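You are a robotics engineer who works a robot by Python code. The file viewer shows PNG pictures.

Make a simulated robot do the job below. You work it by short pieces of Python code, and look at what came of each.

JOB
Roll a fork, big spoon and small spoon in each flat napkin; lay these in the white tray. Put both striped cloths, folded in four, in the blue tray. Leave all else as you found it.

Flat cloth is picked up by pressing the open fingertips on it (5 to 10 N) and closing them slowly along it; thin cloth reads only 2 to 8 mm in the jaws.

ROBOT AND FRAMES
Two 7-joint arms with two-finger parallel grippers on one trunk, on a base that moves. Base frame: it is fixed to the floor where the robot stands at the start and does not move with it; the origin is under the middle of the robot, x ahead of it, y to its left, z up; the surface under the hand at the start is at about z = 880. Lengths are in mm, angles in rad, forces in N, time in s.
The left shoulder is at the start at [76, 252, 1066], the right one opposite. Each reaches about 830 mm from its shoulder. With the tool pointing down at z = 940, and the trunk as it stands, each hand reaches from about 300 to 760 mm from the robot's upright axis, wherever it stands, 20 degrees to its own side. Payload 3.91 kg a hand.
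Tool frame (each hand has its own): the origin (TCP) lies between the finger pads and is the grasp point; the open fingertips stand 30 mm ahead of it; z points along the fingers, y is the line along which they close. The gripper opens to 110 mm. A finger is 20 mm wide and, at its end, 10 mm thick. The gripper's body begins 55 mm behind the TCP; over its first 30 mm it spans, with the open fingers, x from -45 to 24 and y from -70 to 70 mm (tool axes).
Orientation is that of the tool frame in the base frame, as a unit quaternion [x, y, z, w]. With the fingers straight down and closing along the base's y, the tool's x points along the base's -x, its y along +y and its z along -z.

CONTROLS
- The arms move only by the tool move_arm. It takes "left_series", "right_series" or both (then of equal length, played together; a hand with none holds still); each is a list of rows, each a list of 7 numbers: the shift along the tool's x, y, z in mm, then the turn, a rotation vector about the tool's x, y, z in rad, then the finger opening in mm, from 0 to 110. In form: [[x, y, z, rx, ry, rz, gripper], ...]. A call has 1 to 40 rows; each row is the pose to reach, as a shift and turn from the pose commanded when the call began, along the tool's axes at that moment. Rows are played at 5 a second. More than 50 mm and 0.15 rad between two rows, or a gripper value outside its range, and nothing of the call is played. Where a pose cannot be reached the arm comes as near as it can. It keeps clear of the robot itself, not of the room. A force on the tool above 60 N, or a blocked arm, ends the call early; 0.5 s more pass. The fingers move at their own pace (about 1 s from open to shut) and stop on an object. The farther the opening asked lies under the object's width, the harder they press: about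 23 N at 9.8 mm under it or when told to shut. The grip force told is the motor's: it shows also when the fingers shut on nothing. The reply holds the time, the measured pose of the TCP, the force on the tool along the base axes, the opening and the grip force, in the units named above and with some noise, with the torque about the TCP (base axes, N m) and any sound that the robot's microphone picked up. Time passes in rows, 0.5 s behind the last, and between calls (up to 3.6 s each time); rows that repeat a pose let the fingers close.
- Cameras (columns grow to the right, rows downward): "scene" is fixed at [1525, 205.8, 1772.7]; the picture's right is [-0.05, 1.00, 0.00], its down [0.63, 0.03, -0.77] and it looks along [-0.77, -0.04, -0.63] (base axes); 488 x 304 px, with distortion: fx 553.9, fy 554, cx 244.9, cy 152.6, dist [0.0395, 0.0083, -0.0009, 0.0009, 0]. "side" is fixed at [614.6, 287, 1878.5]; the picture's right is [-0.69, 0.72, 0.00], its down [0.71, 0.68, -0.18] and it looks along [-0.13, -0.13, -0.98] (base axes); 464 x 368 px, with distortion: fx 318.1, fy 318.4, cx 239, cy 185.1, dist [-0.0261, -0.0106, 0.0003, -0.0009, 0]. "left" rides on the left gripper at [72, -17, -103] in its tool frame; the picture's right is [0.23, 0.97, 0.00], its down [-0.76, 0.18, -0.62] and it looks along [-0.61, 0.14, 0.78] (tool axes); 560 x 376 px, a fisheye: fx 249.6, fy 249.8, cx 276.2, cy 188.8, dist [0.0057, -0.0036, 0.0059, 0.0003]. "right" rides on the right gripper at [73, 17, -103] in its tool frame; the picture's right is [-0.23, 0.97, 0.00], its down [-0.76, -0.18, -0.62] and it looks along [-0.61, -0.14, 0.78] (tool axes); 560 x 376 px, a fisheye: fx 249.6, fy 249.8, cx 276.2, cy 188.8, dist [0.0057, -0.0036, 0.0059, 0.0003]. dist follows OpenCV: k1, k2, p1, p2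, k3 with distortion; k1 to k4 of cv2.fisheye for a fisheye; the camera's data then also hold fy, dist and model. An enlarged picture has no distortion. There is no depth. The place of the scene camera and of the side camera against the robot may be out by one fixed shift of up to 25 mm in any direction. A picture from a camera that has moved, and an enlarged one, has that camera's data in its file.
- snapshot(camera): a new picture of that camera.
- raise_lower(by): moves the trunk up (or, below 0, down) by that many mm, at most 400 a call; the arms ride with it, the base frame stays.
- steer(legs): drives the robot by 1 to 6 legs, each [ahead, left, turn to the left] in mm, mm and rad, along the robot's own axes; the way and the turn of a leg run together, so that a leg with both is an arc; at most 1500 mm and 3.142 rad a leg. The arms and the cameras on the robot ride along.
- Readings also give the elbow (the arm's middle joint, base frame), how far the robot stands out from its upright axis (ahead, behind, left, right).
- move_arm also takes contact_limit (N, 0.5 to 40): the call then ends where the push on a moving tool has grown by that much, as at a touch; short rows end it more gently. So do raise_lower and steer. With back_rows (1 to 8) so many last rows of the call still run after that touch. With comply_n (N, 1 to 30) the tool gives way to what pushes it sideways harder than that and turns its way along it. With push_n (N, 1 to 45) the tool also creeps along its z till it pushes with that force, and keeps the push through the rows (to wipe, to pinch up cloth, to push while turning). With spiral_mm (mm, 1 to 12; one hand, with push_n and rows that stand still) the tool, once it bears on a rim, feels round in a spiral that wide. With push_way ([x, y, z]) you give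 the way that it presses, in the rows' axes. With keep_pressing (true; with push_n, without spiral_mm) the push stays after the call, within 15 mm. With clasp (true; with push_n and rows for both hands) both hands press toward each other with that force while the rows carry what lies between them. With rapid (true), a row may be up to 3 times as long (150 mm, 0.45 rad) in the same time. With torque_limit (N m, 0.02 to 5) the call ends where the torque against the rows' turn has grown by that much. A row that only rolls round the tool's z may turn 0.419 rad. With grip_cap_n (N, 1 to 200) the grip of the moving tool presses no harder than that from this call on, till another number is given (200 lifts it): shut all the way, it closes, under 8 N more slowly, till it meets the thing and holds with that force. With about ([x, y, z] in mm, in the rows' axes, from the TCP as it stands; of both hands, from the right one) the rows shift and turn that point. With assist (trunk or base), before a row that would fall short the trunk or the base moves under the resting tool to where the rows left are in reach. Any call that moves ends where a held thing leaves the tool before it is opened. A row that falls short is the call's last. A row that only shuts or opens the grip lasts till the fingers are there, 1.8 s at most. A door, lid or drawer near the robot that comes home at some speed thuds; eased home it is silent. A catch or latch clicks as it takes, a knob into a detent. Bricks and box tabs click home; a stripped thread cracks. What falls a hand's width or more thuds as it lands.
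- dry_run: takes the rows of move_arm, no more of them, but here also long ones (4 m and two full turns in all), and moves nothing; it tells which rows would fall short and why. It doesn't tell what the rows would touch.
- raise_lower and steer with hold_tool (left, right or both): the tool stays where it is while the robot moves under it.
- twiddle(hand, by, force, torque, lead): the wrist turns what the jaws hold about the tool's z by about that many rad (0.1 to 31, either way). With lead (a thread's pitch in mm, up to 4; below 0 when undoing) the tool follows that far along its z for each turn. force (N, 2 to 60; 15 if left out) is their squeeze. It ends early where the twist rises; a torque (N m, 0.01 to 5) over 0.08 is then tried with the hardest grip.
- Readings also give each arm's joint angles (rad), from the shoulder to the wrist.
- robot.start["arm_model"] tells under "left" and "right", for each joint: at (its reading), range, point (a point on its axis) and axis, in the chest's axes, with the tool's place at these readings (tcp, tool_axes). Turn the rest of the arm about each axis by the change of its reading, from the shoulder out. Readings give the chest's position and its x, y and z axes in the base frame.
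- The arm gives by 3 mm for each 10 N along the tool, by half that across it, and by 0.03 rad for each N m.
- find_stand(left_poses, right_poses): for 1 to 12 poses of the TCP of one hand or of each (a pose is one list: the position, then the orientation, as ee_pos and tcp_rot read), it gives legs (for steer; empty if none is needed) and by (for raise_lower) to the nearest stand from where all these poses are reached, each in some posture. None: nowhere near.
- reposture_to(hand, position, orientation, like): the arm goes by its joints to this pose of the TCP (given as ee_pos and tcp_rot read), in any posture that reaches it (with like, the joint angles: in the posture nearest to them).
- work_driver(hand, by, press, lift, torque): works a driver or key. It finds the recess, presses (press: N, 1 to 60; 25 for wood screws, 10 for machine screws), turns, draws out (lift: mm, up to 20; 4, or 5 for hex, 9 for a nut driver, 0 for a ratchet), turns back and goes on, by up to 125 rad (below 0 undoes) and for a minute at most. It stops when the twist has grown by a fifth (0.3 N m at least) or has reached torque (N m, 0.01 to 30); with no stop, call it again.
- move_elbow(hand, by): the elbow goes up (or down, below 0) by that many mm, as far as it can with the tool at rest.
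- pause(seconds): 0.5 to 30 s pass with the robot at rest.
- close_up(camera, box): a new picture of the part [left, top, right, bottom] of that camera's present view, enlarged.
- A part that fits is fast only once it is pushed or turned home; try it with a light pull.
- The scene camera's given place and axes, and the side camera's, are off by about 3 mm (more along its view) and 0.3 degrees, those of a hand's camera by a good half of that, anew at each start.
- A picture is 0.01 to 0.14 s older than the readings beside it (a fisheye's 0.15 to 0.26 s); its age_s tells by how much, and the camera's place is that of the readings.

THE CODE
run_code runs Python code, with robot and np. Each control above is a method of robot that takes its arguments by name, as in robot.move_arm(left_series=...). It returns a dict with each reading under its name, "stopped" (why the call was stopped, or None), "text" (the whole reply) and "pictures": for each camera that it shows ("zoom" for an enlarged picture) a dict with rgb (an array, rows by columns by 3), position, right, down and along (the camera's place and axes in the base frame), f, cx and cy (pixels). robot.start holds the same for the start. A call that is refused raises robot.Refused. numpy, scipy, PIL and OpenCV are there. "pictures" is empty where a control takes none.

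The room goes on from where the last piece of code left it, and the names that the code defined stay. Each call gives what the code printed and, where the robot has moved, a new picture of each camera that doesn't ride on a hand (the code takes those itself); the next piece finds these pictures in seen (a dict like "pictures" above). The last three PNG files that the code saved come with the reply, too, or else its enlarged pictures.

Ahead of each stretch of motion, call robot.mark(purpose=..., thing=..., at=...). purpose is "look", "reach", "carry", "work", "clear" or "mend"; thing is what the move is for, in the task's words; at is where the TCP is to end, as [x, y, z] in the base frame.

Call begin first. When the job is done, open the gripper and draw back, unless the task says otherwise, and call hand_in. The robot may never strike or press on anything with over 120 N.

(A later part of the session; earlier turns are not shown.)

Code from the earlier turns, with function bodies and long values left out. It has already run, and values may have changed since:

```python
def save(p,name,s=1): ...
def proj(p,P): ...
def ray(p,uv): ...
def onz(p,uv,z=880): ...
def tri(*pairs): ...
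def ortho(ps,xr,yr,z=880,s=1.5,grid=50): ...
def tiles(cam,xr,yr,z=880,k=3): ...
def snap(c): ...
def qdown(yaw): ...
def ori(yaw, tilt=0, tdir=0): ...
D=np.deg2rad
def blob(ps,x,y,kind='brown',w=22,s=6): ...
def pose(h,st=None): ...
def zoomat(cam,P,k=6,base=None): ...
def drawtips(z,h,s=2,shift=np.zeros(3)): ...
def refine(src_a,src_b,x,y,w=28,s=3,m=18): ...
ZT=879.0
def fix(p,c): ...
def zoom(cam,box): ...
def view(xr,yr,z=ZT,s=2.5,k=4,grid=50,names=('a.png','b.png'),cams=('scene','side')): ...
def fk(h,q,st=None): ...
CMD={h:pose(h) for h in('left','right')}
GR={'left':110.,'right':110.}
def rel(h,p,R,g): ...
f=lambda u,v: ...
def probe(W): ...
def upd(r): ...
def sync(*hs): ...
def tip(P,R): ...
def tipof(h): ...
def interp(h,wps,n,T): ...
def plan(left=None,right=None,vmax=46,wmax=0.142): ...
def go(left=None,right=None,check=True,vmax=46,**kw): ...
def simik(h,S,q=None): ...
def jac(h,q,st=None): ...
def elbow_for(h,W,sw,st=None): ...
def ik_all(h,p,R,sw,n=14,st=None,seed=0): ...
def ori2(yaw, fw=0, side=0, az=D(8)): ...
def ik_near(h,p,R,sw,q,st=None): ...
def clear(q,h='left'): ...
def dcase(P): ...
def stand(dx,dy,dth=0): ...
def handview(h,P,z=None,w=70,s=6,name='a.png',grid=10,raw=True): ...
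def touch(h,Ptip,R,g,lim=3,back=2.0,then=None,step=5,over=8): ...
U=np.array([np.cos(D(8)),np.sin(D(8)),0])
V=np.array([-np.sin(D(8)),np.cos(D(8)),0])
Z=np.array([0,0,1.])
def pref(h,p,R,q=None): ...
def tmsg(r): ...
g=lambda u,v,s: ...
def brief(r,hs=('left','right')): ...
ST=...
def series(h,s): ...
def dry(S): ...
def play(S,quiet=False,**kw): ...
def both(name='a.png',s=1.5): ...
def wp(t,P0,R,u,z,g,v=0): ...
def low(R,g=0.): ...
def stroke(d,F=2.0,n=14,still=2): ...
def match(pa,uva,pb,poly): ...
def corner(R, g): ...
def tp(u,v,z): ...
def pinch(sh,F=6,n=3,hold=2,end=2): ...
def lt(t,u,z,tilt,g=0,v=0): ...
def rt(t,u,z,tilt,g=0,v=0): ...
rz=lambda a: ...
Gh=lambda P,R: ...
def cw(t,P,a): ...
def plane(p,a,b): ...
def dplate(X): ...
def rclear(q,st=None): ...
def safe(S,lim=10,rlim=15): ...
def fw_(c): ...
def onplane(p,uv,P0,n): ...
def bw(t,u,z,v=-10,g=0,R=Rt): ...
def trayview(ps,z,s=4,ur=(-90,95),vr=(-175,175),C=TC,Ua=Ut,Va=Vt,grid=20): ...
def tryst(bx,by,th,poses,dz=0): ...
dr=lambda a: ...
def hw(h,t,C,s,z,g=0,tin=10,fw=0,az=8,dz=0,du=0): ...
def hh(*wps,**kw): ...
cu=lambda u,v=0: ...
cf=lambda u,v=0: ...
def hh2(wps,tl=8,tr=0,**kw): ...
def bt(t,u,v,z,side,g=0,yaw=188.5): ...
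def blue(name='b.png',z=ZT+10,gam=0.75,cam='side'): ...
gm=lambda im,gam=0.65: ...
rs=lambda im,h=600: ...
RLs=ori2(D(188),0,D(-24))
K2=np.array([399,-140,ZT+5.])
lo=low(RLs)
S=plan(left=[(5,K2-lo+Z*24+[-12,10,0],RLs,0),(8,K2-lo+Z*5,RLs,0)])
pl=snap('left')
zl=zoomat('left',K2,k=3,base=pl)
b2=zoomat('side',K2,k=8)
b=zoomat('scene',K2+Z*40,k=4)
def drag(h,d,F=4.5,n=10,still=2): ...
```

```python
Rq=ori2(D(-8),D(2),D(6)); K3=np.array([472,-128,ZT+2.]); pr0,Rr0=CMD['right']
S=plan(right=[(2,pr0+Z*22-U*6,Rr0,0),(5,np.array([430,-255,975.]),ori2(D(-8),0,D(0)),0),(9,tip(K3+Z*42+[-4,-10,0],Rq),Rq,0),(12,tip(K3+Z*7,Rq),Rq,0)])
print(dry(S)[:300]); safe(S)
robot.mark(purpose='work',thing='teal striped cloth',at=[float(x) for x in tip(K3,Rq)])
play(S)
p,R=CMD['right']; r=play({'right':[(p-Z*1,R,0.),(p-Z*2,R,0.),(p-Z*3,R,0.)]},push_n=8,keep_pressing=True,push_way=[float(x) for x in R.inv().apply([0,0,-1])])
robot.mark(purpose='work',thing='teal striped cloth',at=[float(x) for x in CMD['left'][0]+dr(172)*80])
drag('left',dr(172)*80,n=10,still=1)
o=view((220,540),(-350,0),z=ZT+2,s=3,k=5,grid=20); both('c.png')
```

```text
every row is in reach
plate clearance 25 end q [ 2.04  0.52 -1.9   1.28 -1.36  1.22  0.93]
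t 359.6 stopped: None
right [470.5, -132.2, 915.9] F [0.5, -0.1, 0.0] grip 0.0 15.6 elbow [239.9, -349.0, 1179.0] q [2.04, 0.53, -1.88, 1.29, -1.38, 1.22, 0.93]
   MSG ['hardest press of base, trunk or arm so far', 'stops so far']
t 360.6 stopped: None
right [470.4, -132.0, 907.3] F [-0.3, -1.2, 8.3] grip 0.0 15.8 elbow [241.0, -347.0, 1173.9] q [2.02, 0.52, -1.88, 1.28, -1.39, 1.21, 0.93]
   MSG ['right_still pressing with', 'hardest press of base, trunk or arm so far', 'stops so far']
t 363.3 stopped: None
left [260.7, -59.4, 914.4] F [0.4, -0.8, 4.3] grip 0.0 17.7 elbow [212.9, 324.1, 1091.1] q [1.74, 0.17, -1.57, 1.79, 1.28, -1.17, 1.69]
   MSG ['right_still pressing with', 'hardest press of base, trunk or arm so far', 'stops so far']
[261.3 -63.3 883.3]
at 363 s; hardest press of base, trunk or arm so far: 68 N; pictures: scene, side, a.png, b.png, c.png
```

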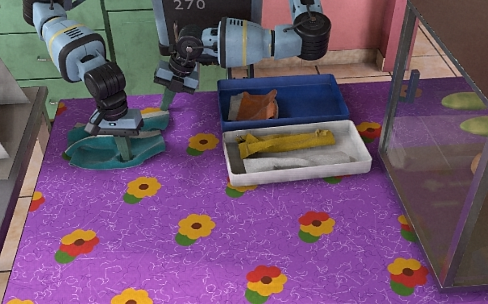

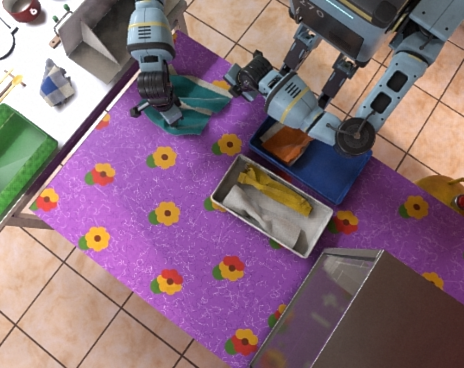

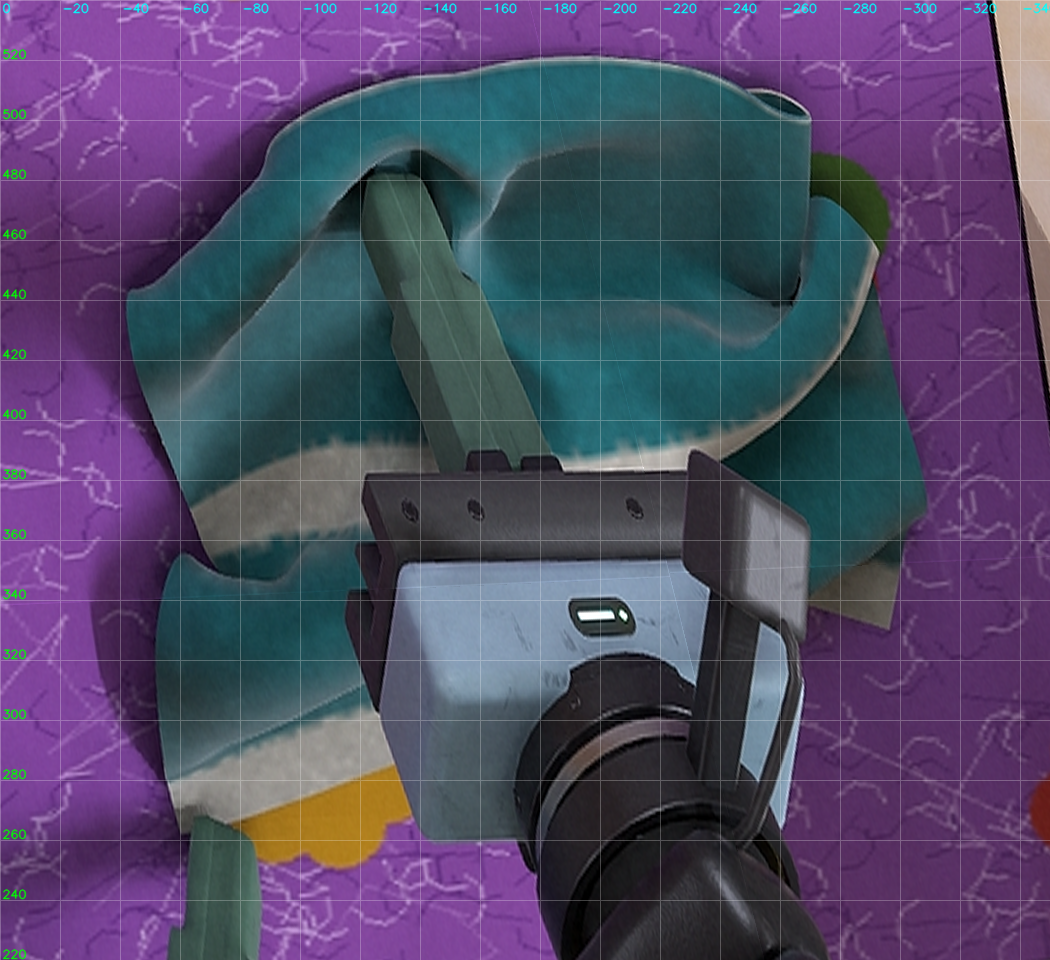

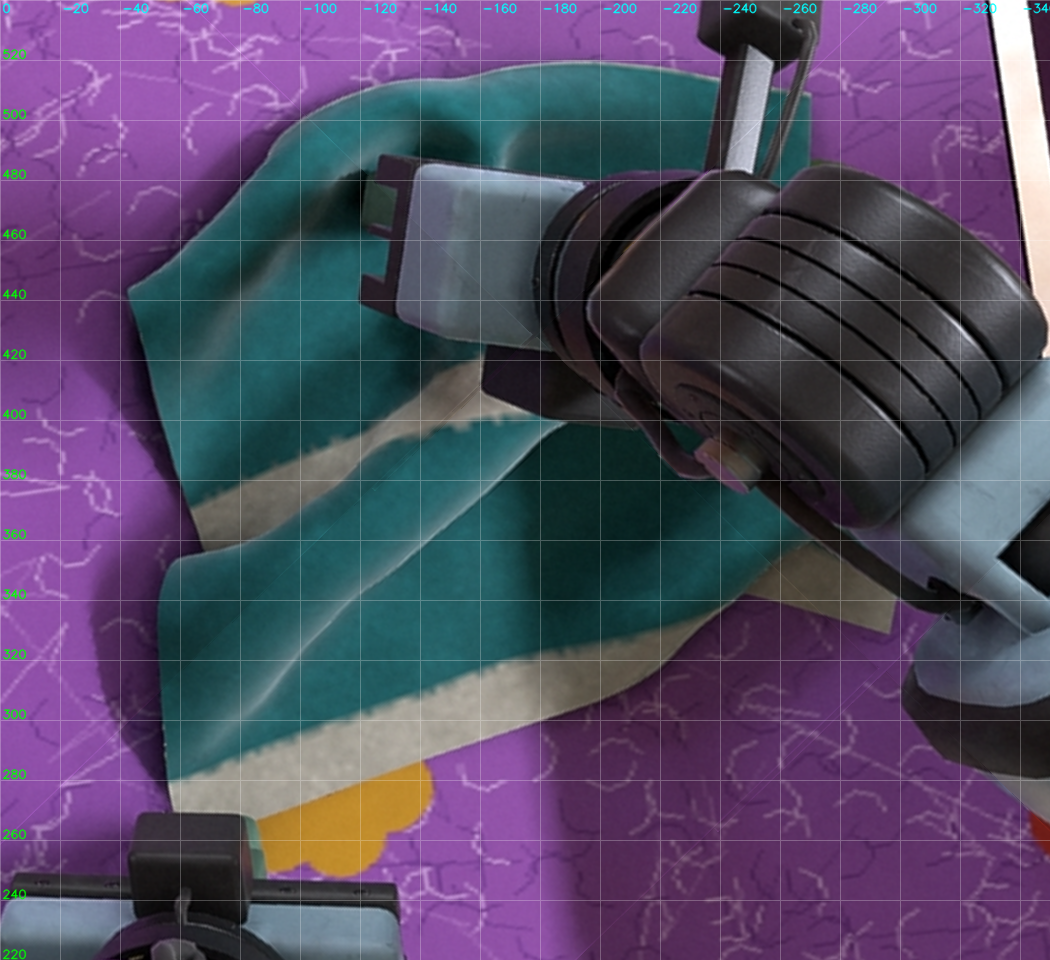

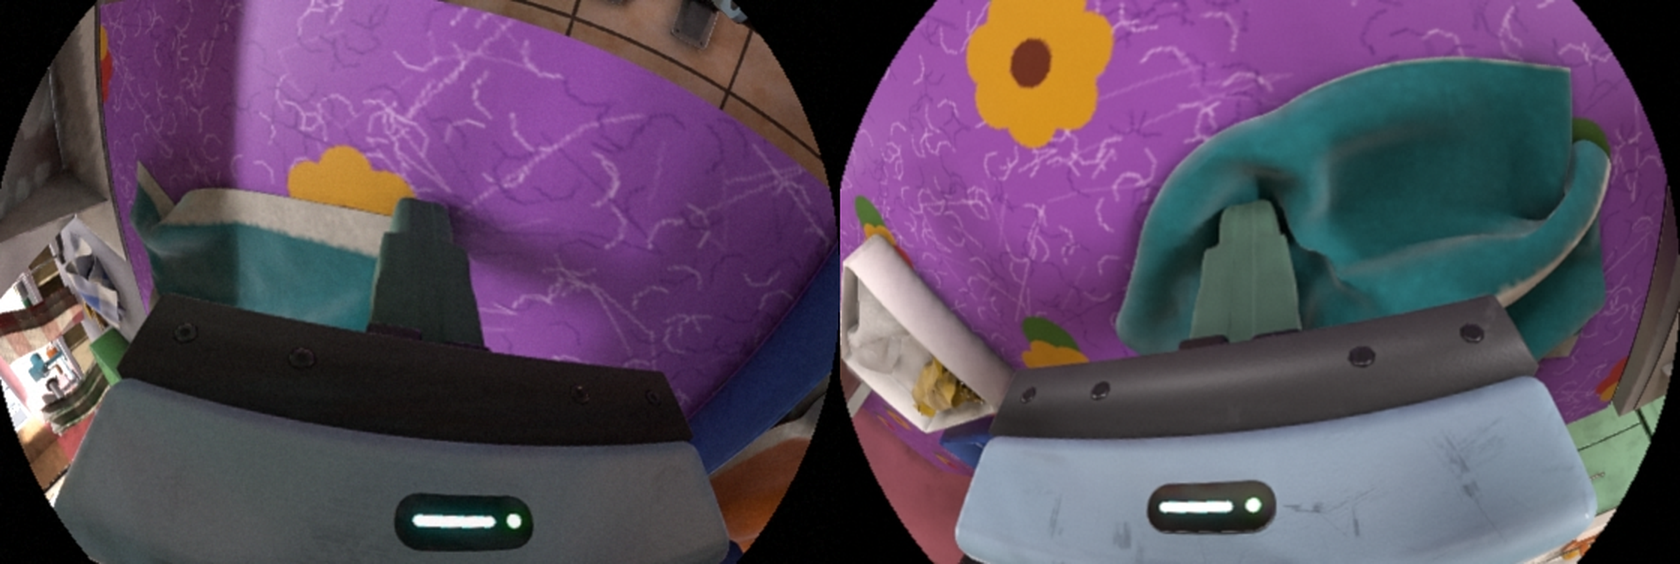

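```python
RL=ori(D(199)); A2=np.array([260.,-55,ZT+4]); PLf=A2+dr(-71)*29+dr(19)*12
pl0,Rl0=CMD['left']; pr0,Rr0=CMD['right']; RR=ori(D(-4))
S=plan(left=[(2,pl0+Z*14,Rl0,0),(6,tip(PLf+Z*18,RL),RL,40),(8,tip(PLf+Z*9,RL),RL,40)],
       right=[(2,pr0+Z*25,Rr0,0),(8,np.array([400,-225,1000.]),RR,40)])
safe(S); print(min(np.linalg.norm(a[0]-b[0]) for a,b in zip(S['left'],S['right'])))
robot.mark(purpose='reach',thing='teal striped cloth',at=[float(x) for x in tip(PLf,RL)])
play(S)
handview('left',PLf,z=ZT+5,w=55,s=6,name='a.png'); handview('right',np.array([340,-260,ZT-1.]),w=70,s=5,name='b.png'); print(tipof('left'),PLf)
```

```text
plate clearance 58 end q [ 2.26  0.84 -1.91  1.68 -1.39  1.43  0.94]
case clearance 203
191.4954355187778
t 365.7 stopped: None
left [281.1, -78.8, 919.8] F [-0.8, -0.3, 0.7] grip 39.6 0.0 elbow [218.9, 223.0, 1131.2] q [1.86, -0.14, -1.62, 1.4, 1.46, -1.51, 1.79]
right [400.6, -225.4, 996.6] F [0.3, -0.3, -0.1] grip 40.0 0.0 elbow [181.8, -439.9, 1224.0] q [2.24, 0.84, -1.89, 1.68, -1.41, 1.43, 0.94]
   MSG ['hardest press of base, trunk or arm so far', 'stops so far']
[280.99142067 -78.87872151 889.80029978] [280.78769939 -78.51322084 883.        ]
at 366 s; hardest press of base, trunk or arm so far: 68 N; pictures: scene, side, a.png, b.png
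```

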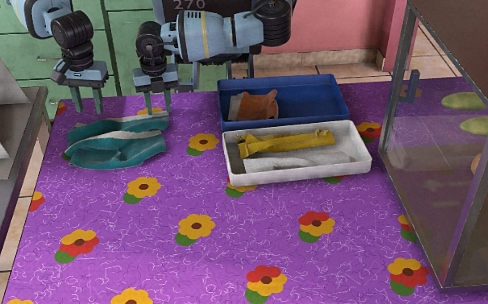

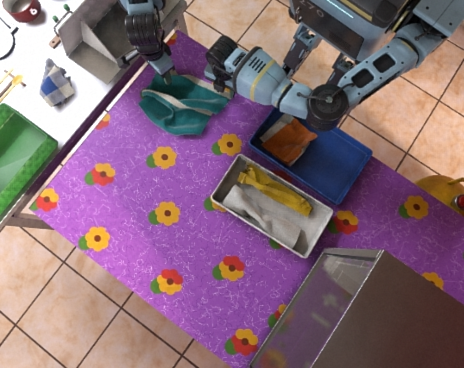

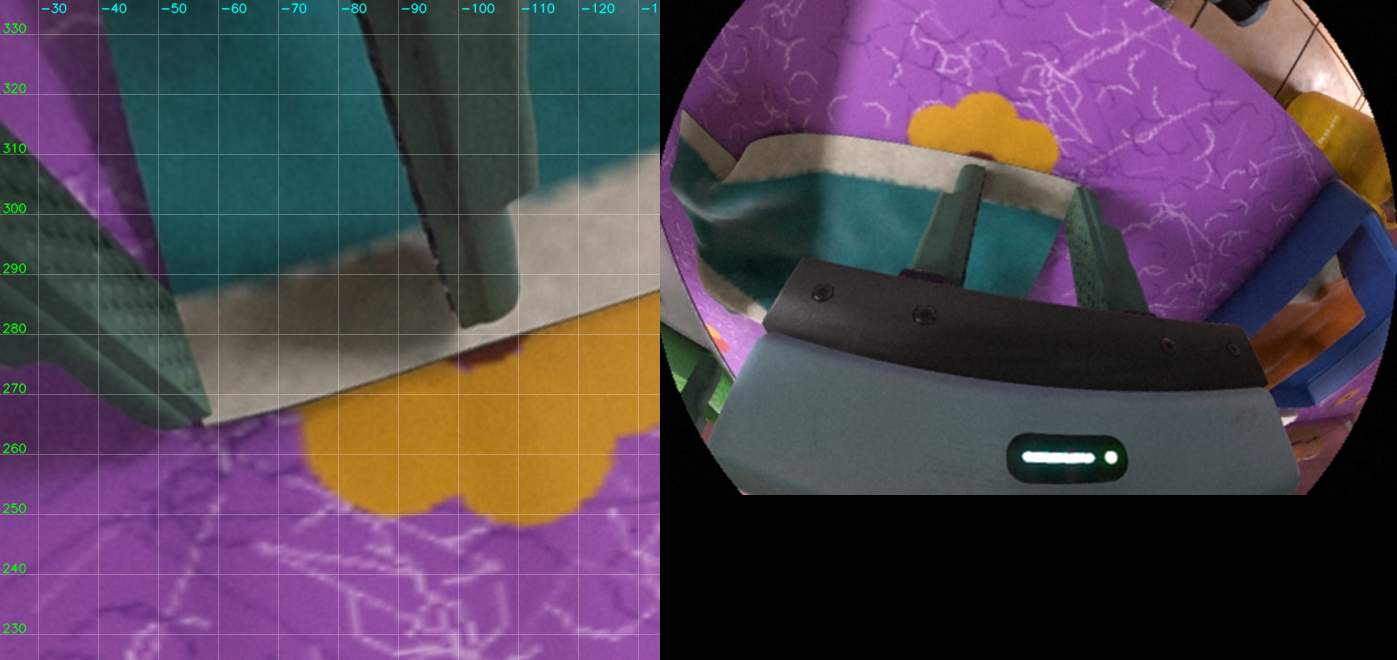

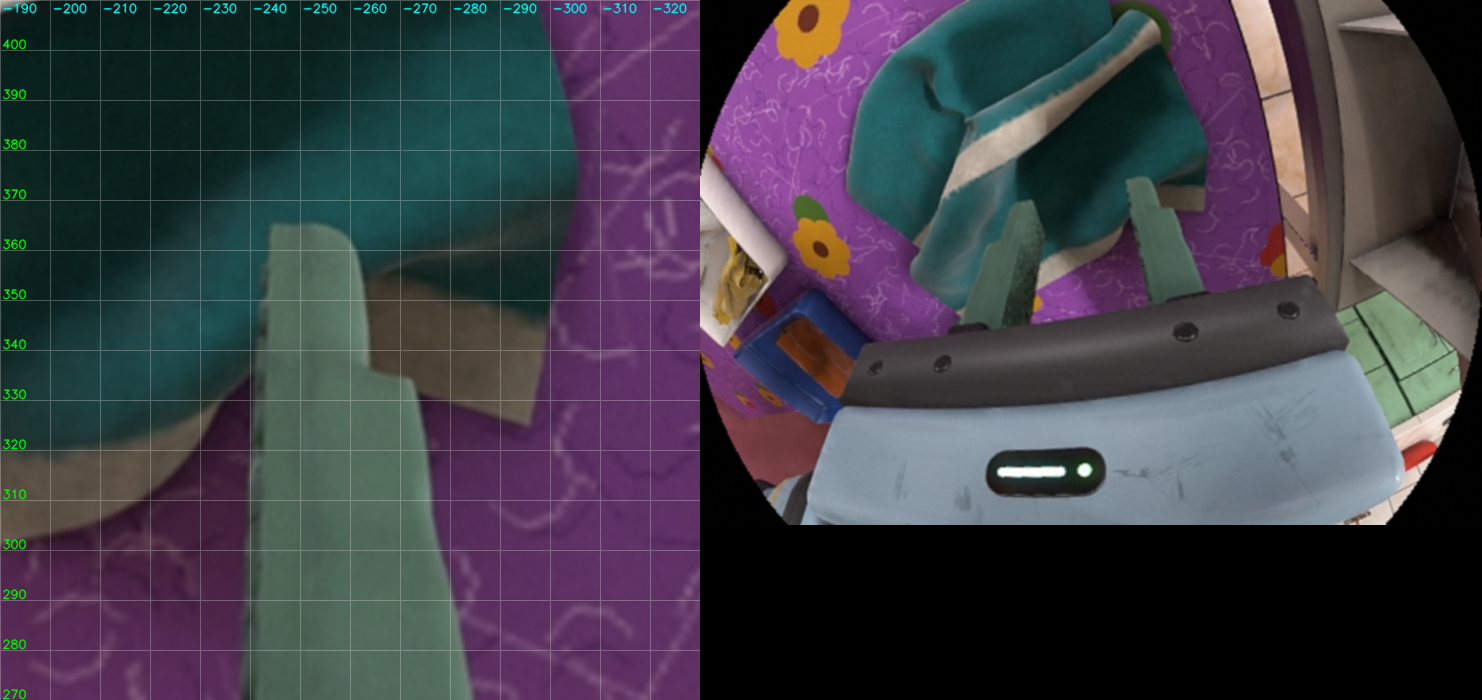

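```python
RL=ori(D(196)); PLf=np.array([284.8,-82.5,ZT+4])
S=plan(left=[(2,tip(PLf+Z*4,RL),RL,40)]); play(S,quiet=True)
pinch({'left':dr(-74)*8},F=9,n=6,hold=2,end=2)
p0=pose('left')[0]; RL2=ori(D(190))
S=plan(left=[(2,p0+Z*14+V*4,RL,0),(7,p0+Z*28+V*90-U*5,RL2,0)]); safe(S)
robot.mark(purpose='work',thing='teal striped cloth',at=[float(x) for x in S['left'][-1][0]])
play(S)
o=view((220,540),(-310,60),z=ZT+2,s=3,k=5,grid=20); handview('right',np.array([330,-200,ZT-1.]),w=80,s=4.5,name='c.png')
```

```text
t 368.7 stopped: None
left [286.7, -89.8, 913.8] F [-1.4, 1.5, 10.0] grip 7.4 16.9 elbow [216.0, 210.1, 1126.9] q [1.85, -0.18, -1.63, 1.33, 1.45, -1.5, 1.71]
   MSG ['left_mean force', 'right_mean force', 'hardest press of base, trunk or arm so far', 'stops so far']
left tip [286.8 -89.9 883.8]
case clearance 208
t 370.7 stopped: None
left [269.4, -2.1, 938.4] F [-1.0, -0.4, 0.4] grip 3.2 7.9 elbow [223.1, 303.0, 1141.1] q [1.89, 0.1, -1.6, 1.69, 1.48, -1.54, 1.69]
   MSG ['hardest press of base, trunk or arm so far', 'stops so far']
at 371 s; hardest press of base, trunk or arm so far: 68 N; pictures: scene, side, a.png, b.png, c.png
```

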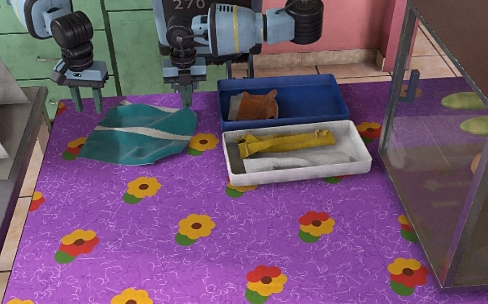

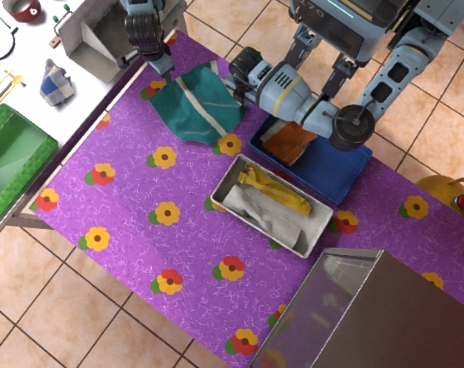

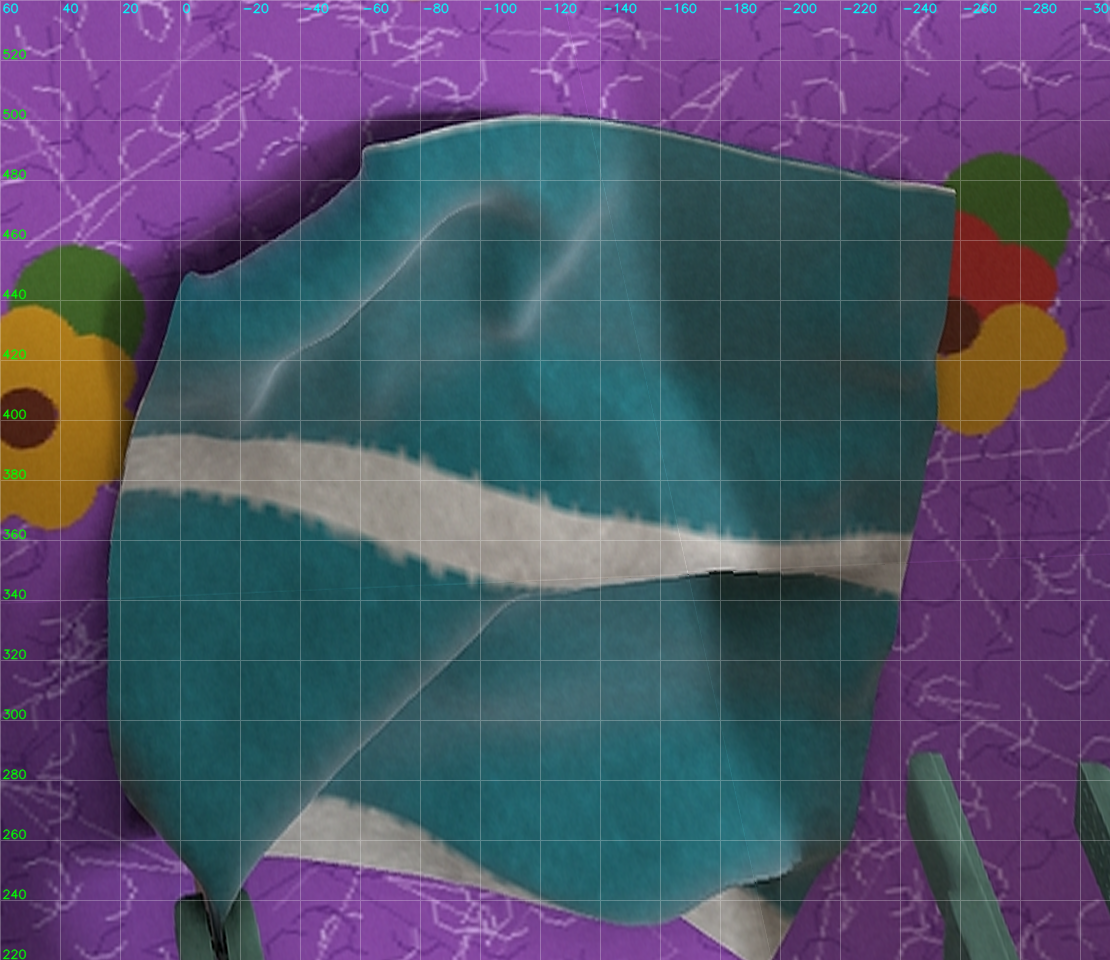

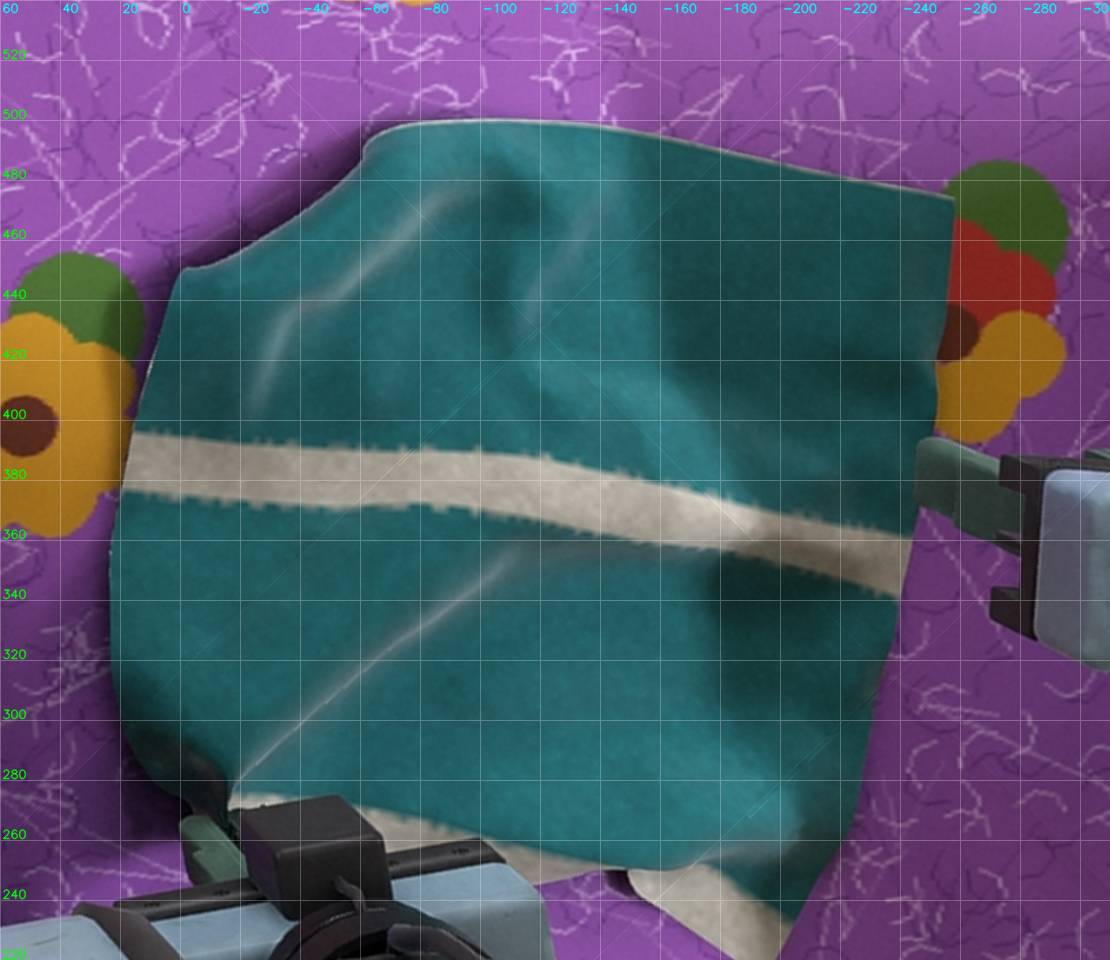

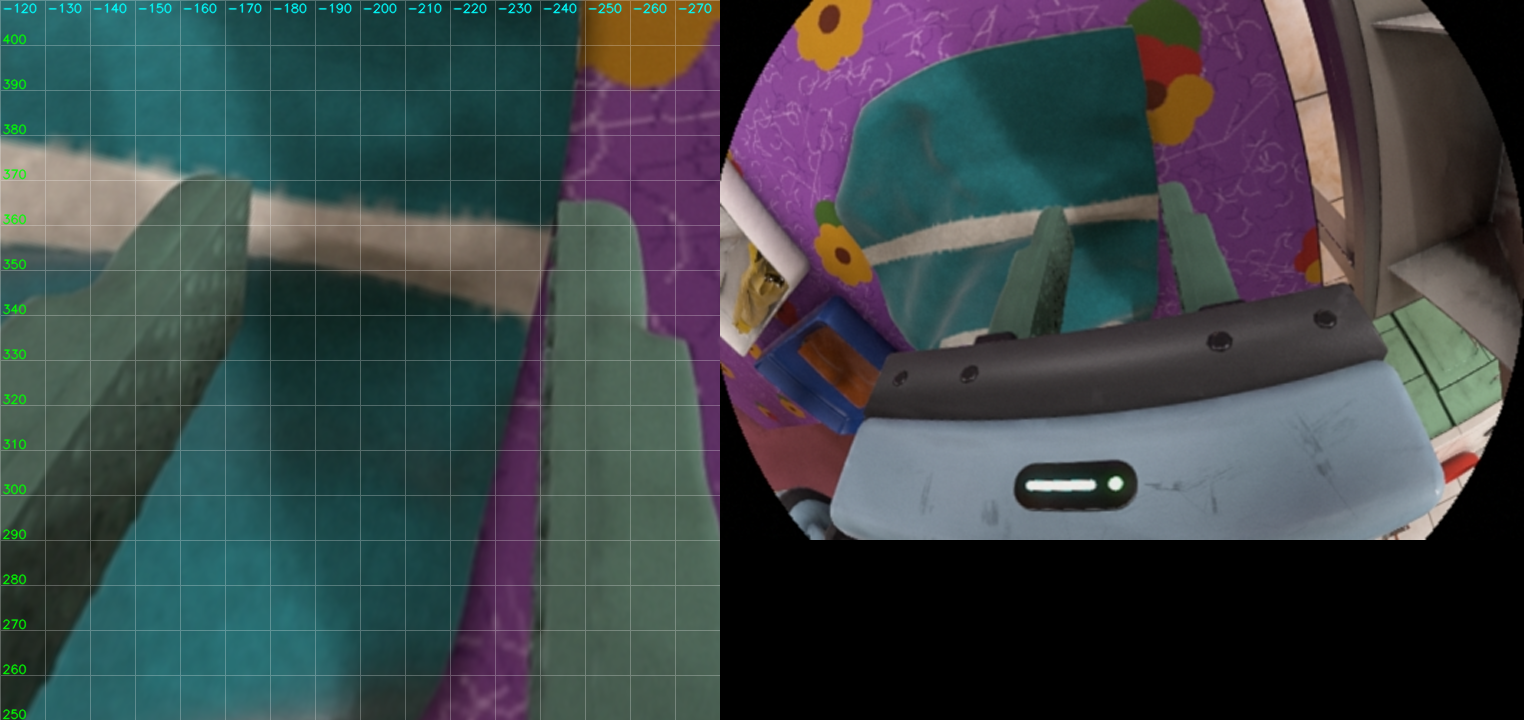

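```python
o=view((170,320),(-250,20),z=ZT+2,s=4.5,k=6,grid=20)
pl=snap('left'); zl=zoomat('left',np.array([235,-150,ZT+8.]),k=3.5,base=pl); save(gm(zl['rgb']),'c.png',1.7)
```

```text
at 371 s; hardest press of base, trunk or arm so far: 68 N; pictures: a.png, b.png, c.png
```

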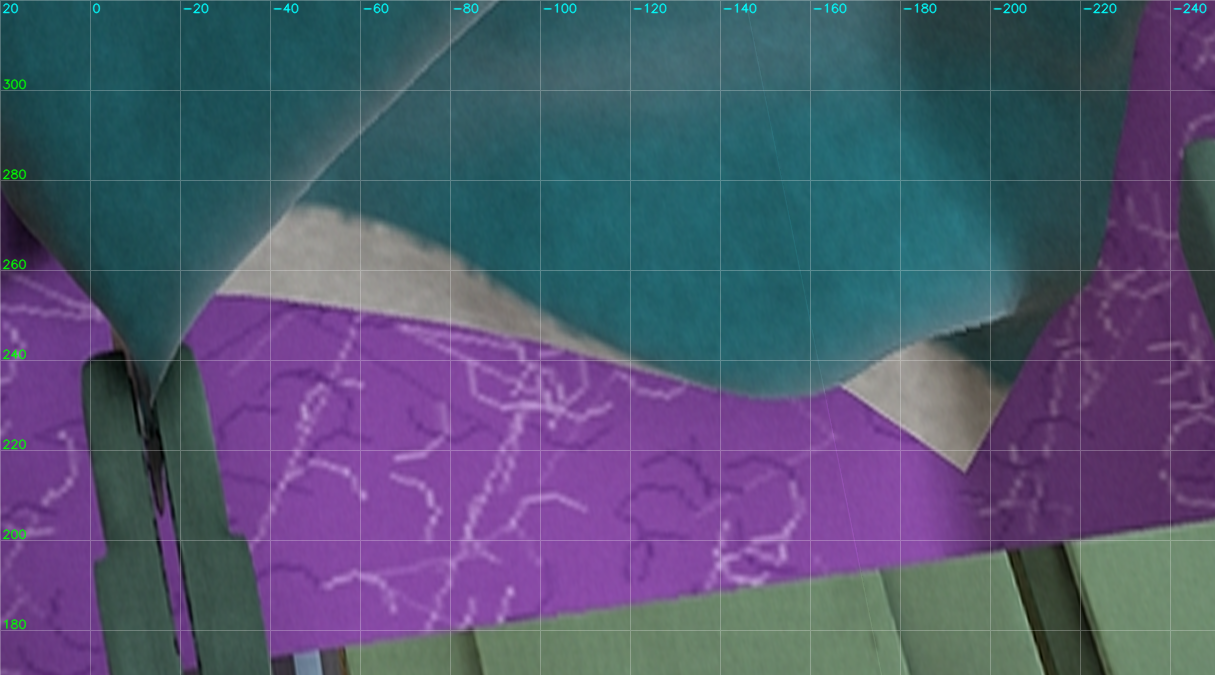

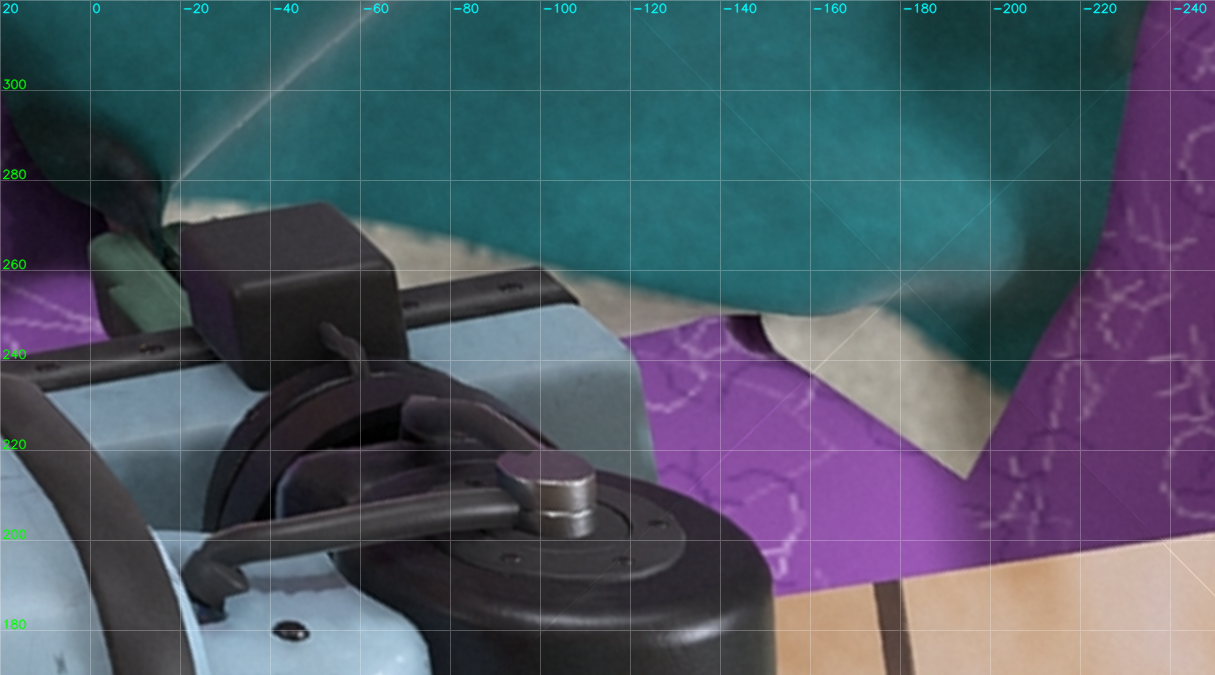

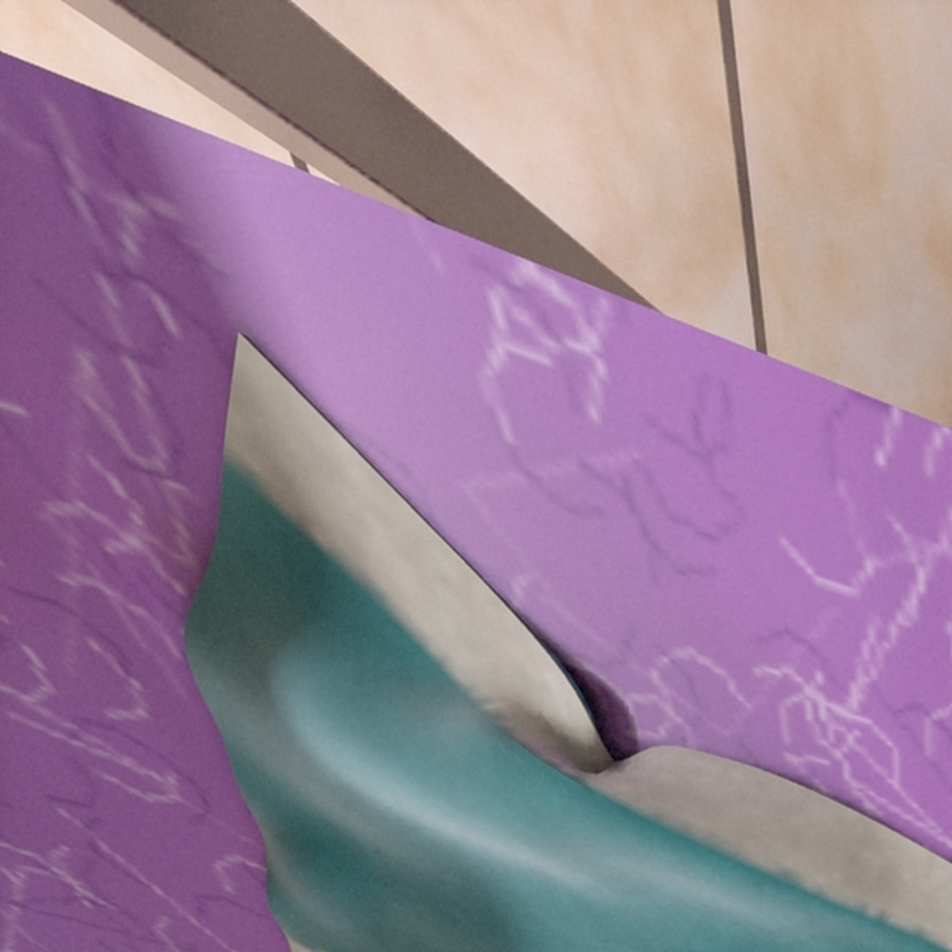

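```python
RR=ori(D(-28)); PR=np.array([210.5,-194,ZT-1.])+dr(58)*29+dr(-32)*12
RL3=ori2(D(188),0,D(-20)); tl0=tipof('left')
S=plan(left=[(6,tip(tl0+Z*6+V*4,RL3),RL3,0),(10,tip(tl0+Z*6+V*4,RL3),RL3,0)],right=[(6,tip(PR+Z*50+[25,-20,0],RR),ori(D(-20)),40),(10,tip(PR+Z*12,RR),RR,40)])
print(dry(S)[:300]); safe(S)
robot.mark(purpose='reach',thing='teal striped cloth',at=[float(x) for x in tip(PR,RR)])
play(S); print(rclear(np.array(ST['right_joint angles'])))
handview('right',PR,z=ZT-1,w=55,s=6,name='a.png'); print(tipof('right'),PR)
b=zoomat('scene',np.array([260,-90,ZT+60]),k=3.5); save(b['rgb'],'c.png',1.8)
```

```text
every row is in reach
plate clearance 23 end q [ 2.16  0.93 -2.01  2.3  -1.68  1.28  1.92]
case clearance 182
t 372.9 stopped: None
left [267.4, 11.9, 938.9] F [-0.7, -0.6, 0.3] grip 3.2 7.9 elbow [202.0, 380.2, 1109.1] q [1.78, 0.34, -1.52, 1.9, 1.37, -1.27, 1.63]
right [236.1, -175.9, 916.8] F [0.3, 0.1, 0.4] grip 40.0 0.0 elbow [167.1, -461.1, 1198.9] q [2.16, 0.92, -2.01, 2.29, -1.68, 1.28, 1.92]
   MSG ['hardest press of base, trunk or arm so far', 'stops so far']
21.535564283316887
[ 235.99858574 -176.0603077   886.80059973] [ 236.04423582 -175.76563638  878.        ]
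at 373 s; hardest press of base, trunk or arm so far: 68 N; pictures: scene, side, a.png, c.png
```

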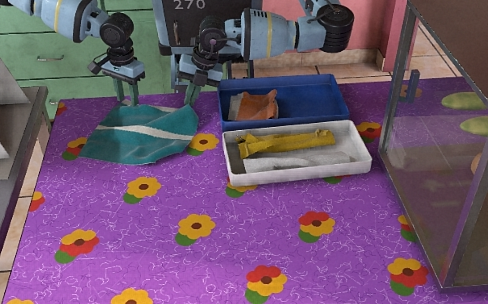

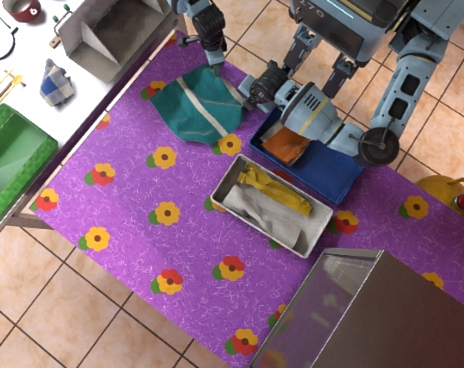

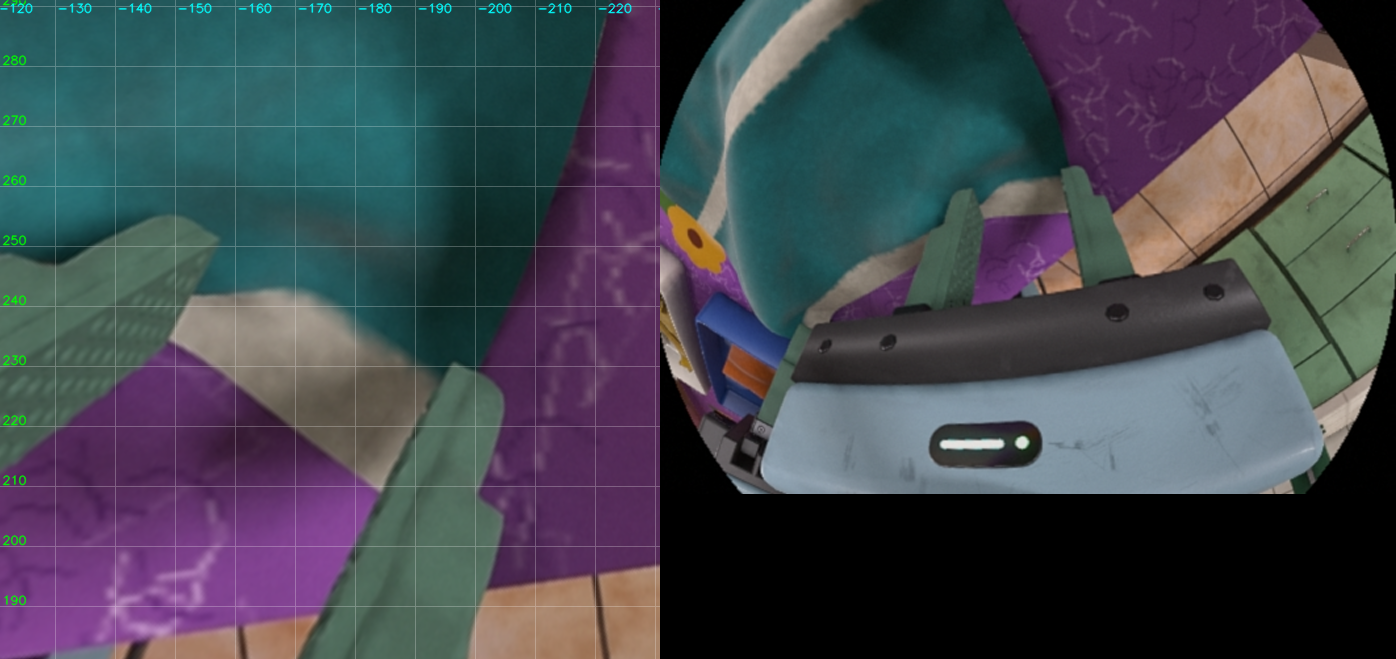

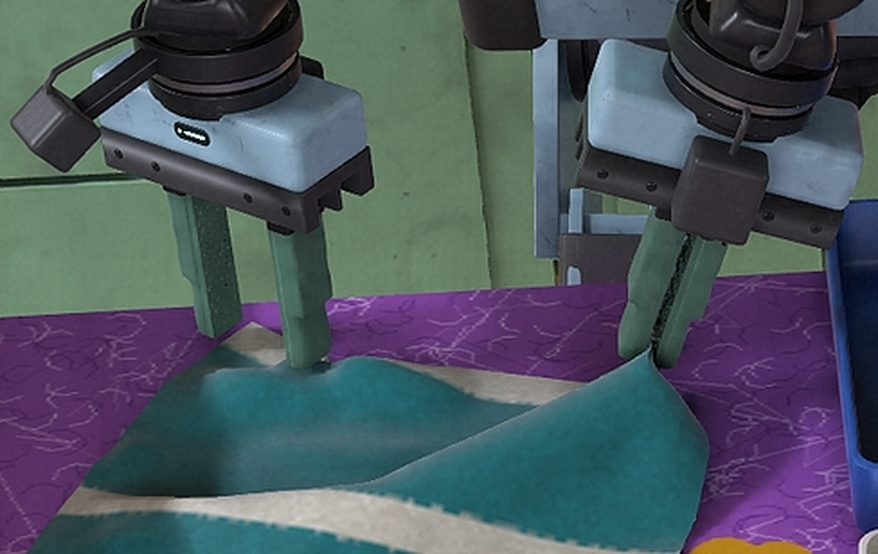

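```python
RR=ori(D(-32)); PR=np.array([232.2,-172.5,ZT-1.])
S=plan(right=[(2,tip(PR+Z*4,RR),RR,40)]); play(S,quiet=True)
pinch({'right':dr(55)*10},F=9,n=6,hold=2,end=2)
print(np.linalg.norm(tipof('left')-tipof('right')))
S=plan(left=[(2,CMD['left'][0]+Z*4,CMD['left'][1],0),hw('left',9,(290,-80),176,150,tin=12),hw('left',16,(300,-85),184,300,tin=10)],
       right=[(2,CMD['right'][0]+Z*25,RR,0),hw('right',9,(290,-80),176,150,tin=6),hw('right',16,(300,-85),184,300,tin=3)])
print(dry(S)[:300]); safe(S)
robot.mark(purpose='work',thing='teal striped cloth',at=[float(x) for x in S['left'][-1][0]])
play(S)
Pm=np.array([300,-85,ZT+170])
b=zoomat('scene',Pm,k=2.0); save(b['rgb'],'c.png',1.8); both('a.png'); b2=zoomat('side',Pm,k=2.5); save(b2['rgb'],'b.png',1.8)
```

```text
t 376.0 stopped: None
right [238.0, -165.0, 909.6] F [-0.8, -1.9, 8.8] grip 2.2 12.8 elbow [174.8, -452.9, 1193.1] q [2.13, 0.89, -2.0, 2.27, -1.7, 1.27, 2.01]
   MSG ['left_mean force', 'right_mean force', 'hardest press of base, trunk or arm so far', 'stops so far']
right tip [ 238.  -164.9  879.6]
172.29918431454013
every row is in reach
plate clearance 24 end q [ 2.58  0.82 -1.67  1.78 -1.06  1.77  0.94]
case clearance 180
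t 379.7 stopped: None
left [286.5, 10.3, 1209.2] F [-0.8, -0.4, 0.1] grip 3.2 7.2 elbow [206.0, 316.0, 1274.1] q [2.26, 0.14, -1.23, 1.52, 1.86, -1.78, 1.55]
right [314.0, -176.9, 1204.2] F [0.0, 0.0, -0.5] grip 2.2 13.4 elbow [154.9, -435.1, 1304.0] q [2.54, 0.82, -1.64, 1.78, -1.07, 1.78, 0.96]
   MSG ['hardest press of base, trunk or arm so far', 'stops so far']
at 381 s; hardest press of base, trunk or arm so far: 68 N; pictures: scene, side, c.png, a.png, b.png
```

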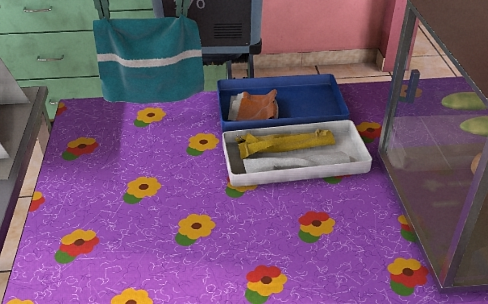

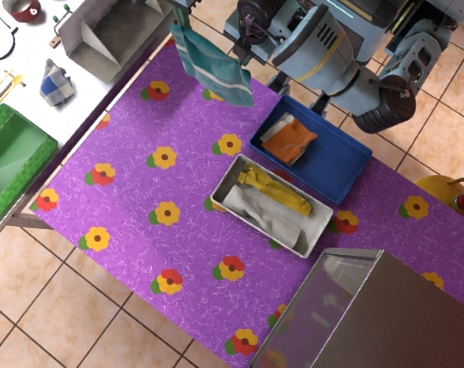

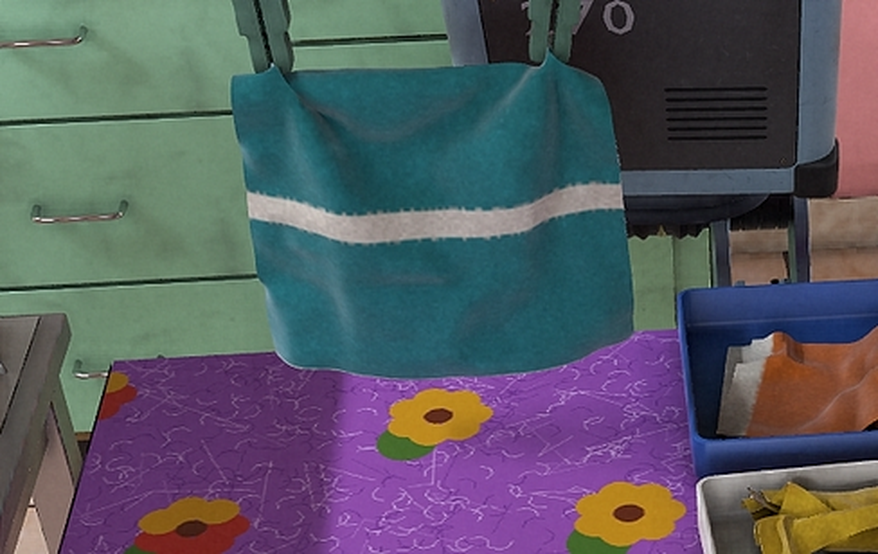

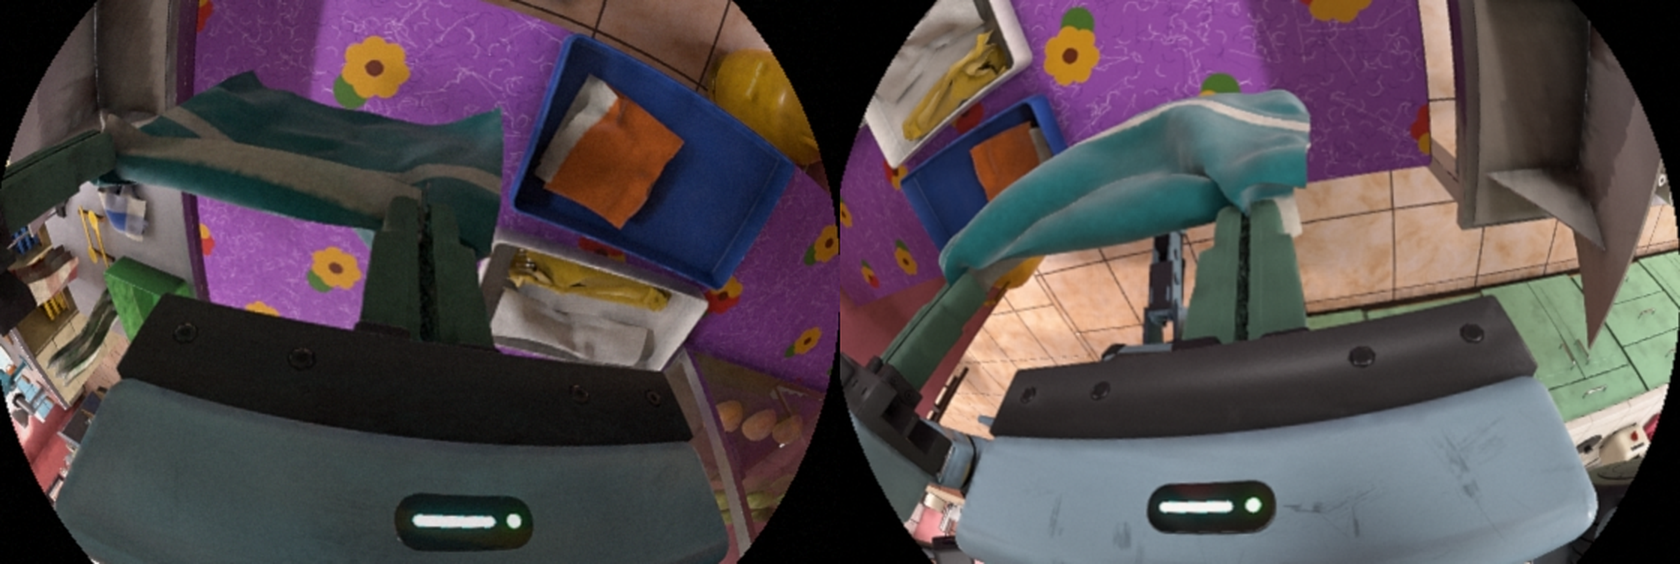

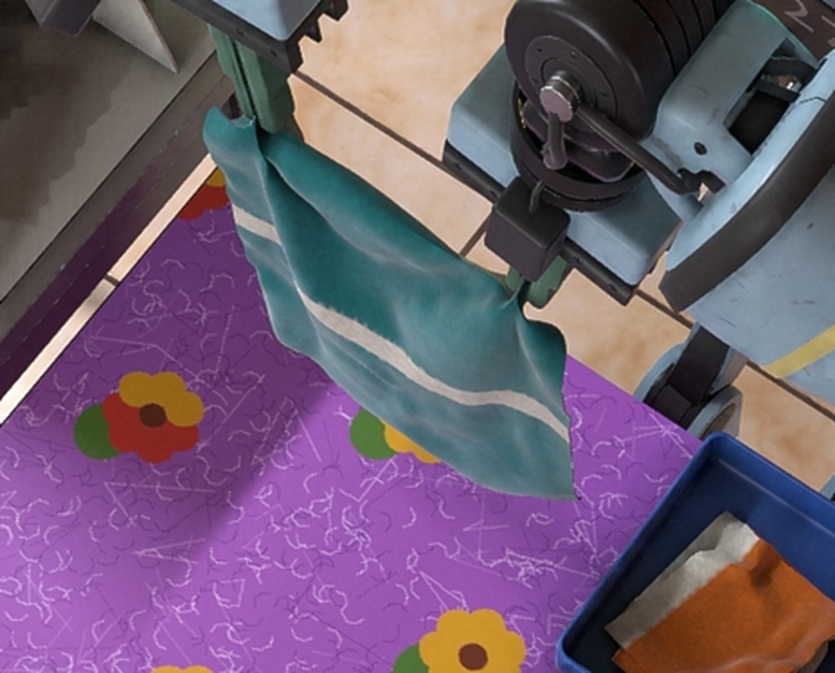

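```python
C0=np.array([238.,-105.])
S=hh2([(4,cu(0),184,260),(7,cu(16),184,220),(11,cu(95),184,168),(16,cu(210),184,112)],tl=10,tr=1); safe(S)
robot.mark(purpose='work',thing='teal striped cloth',at=[float(x) for x in S['left'][-1][0]])
play(S)
o=view((220,520),(-280,90),z=ZT+2,s=2.5,k=4,grid=50); both('c.png')
```

```text
plate clearance 78 end q [ 2.18  0.6  -1.8   1.36 -1.37  1.49  0.67]
case clearance 197
t 386.3 stopped: None
left [432.3, 20.0, 1020.3] F [-1.0, -0.7, 0.3] grip 3.2 8.5 elbow [224.9, 282.9, 1175.0] q [1.97, 0.04, -1.44, 1.07, 1.59, -1.53, 1.09]
right [458.9, -167.6, 1014.9] F [0.2, 0.0, 0.0] grip 2.2 12.9 elbow [225.9, -370.0, 1224.1] q [2.18, 0.6, -1.81, 1.35, -1.36, 1.48, 0.66]
   MSG ['hardest press of base, trunk or arm so far', 'stops so far']
at 387 s; hardest press of base, trunk or arm so far: 68 N; pictures: scene, side, a.png, b.png, c.png
```

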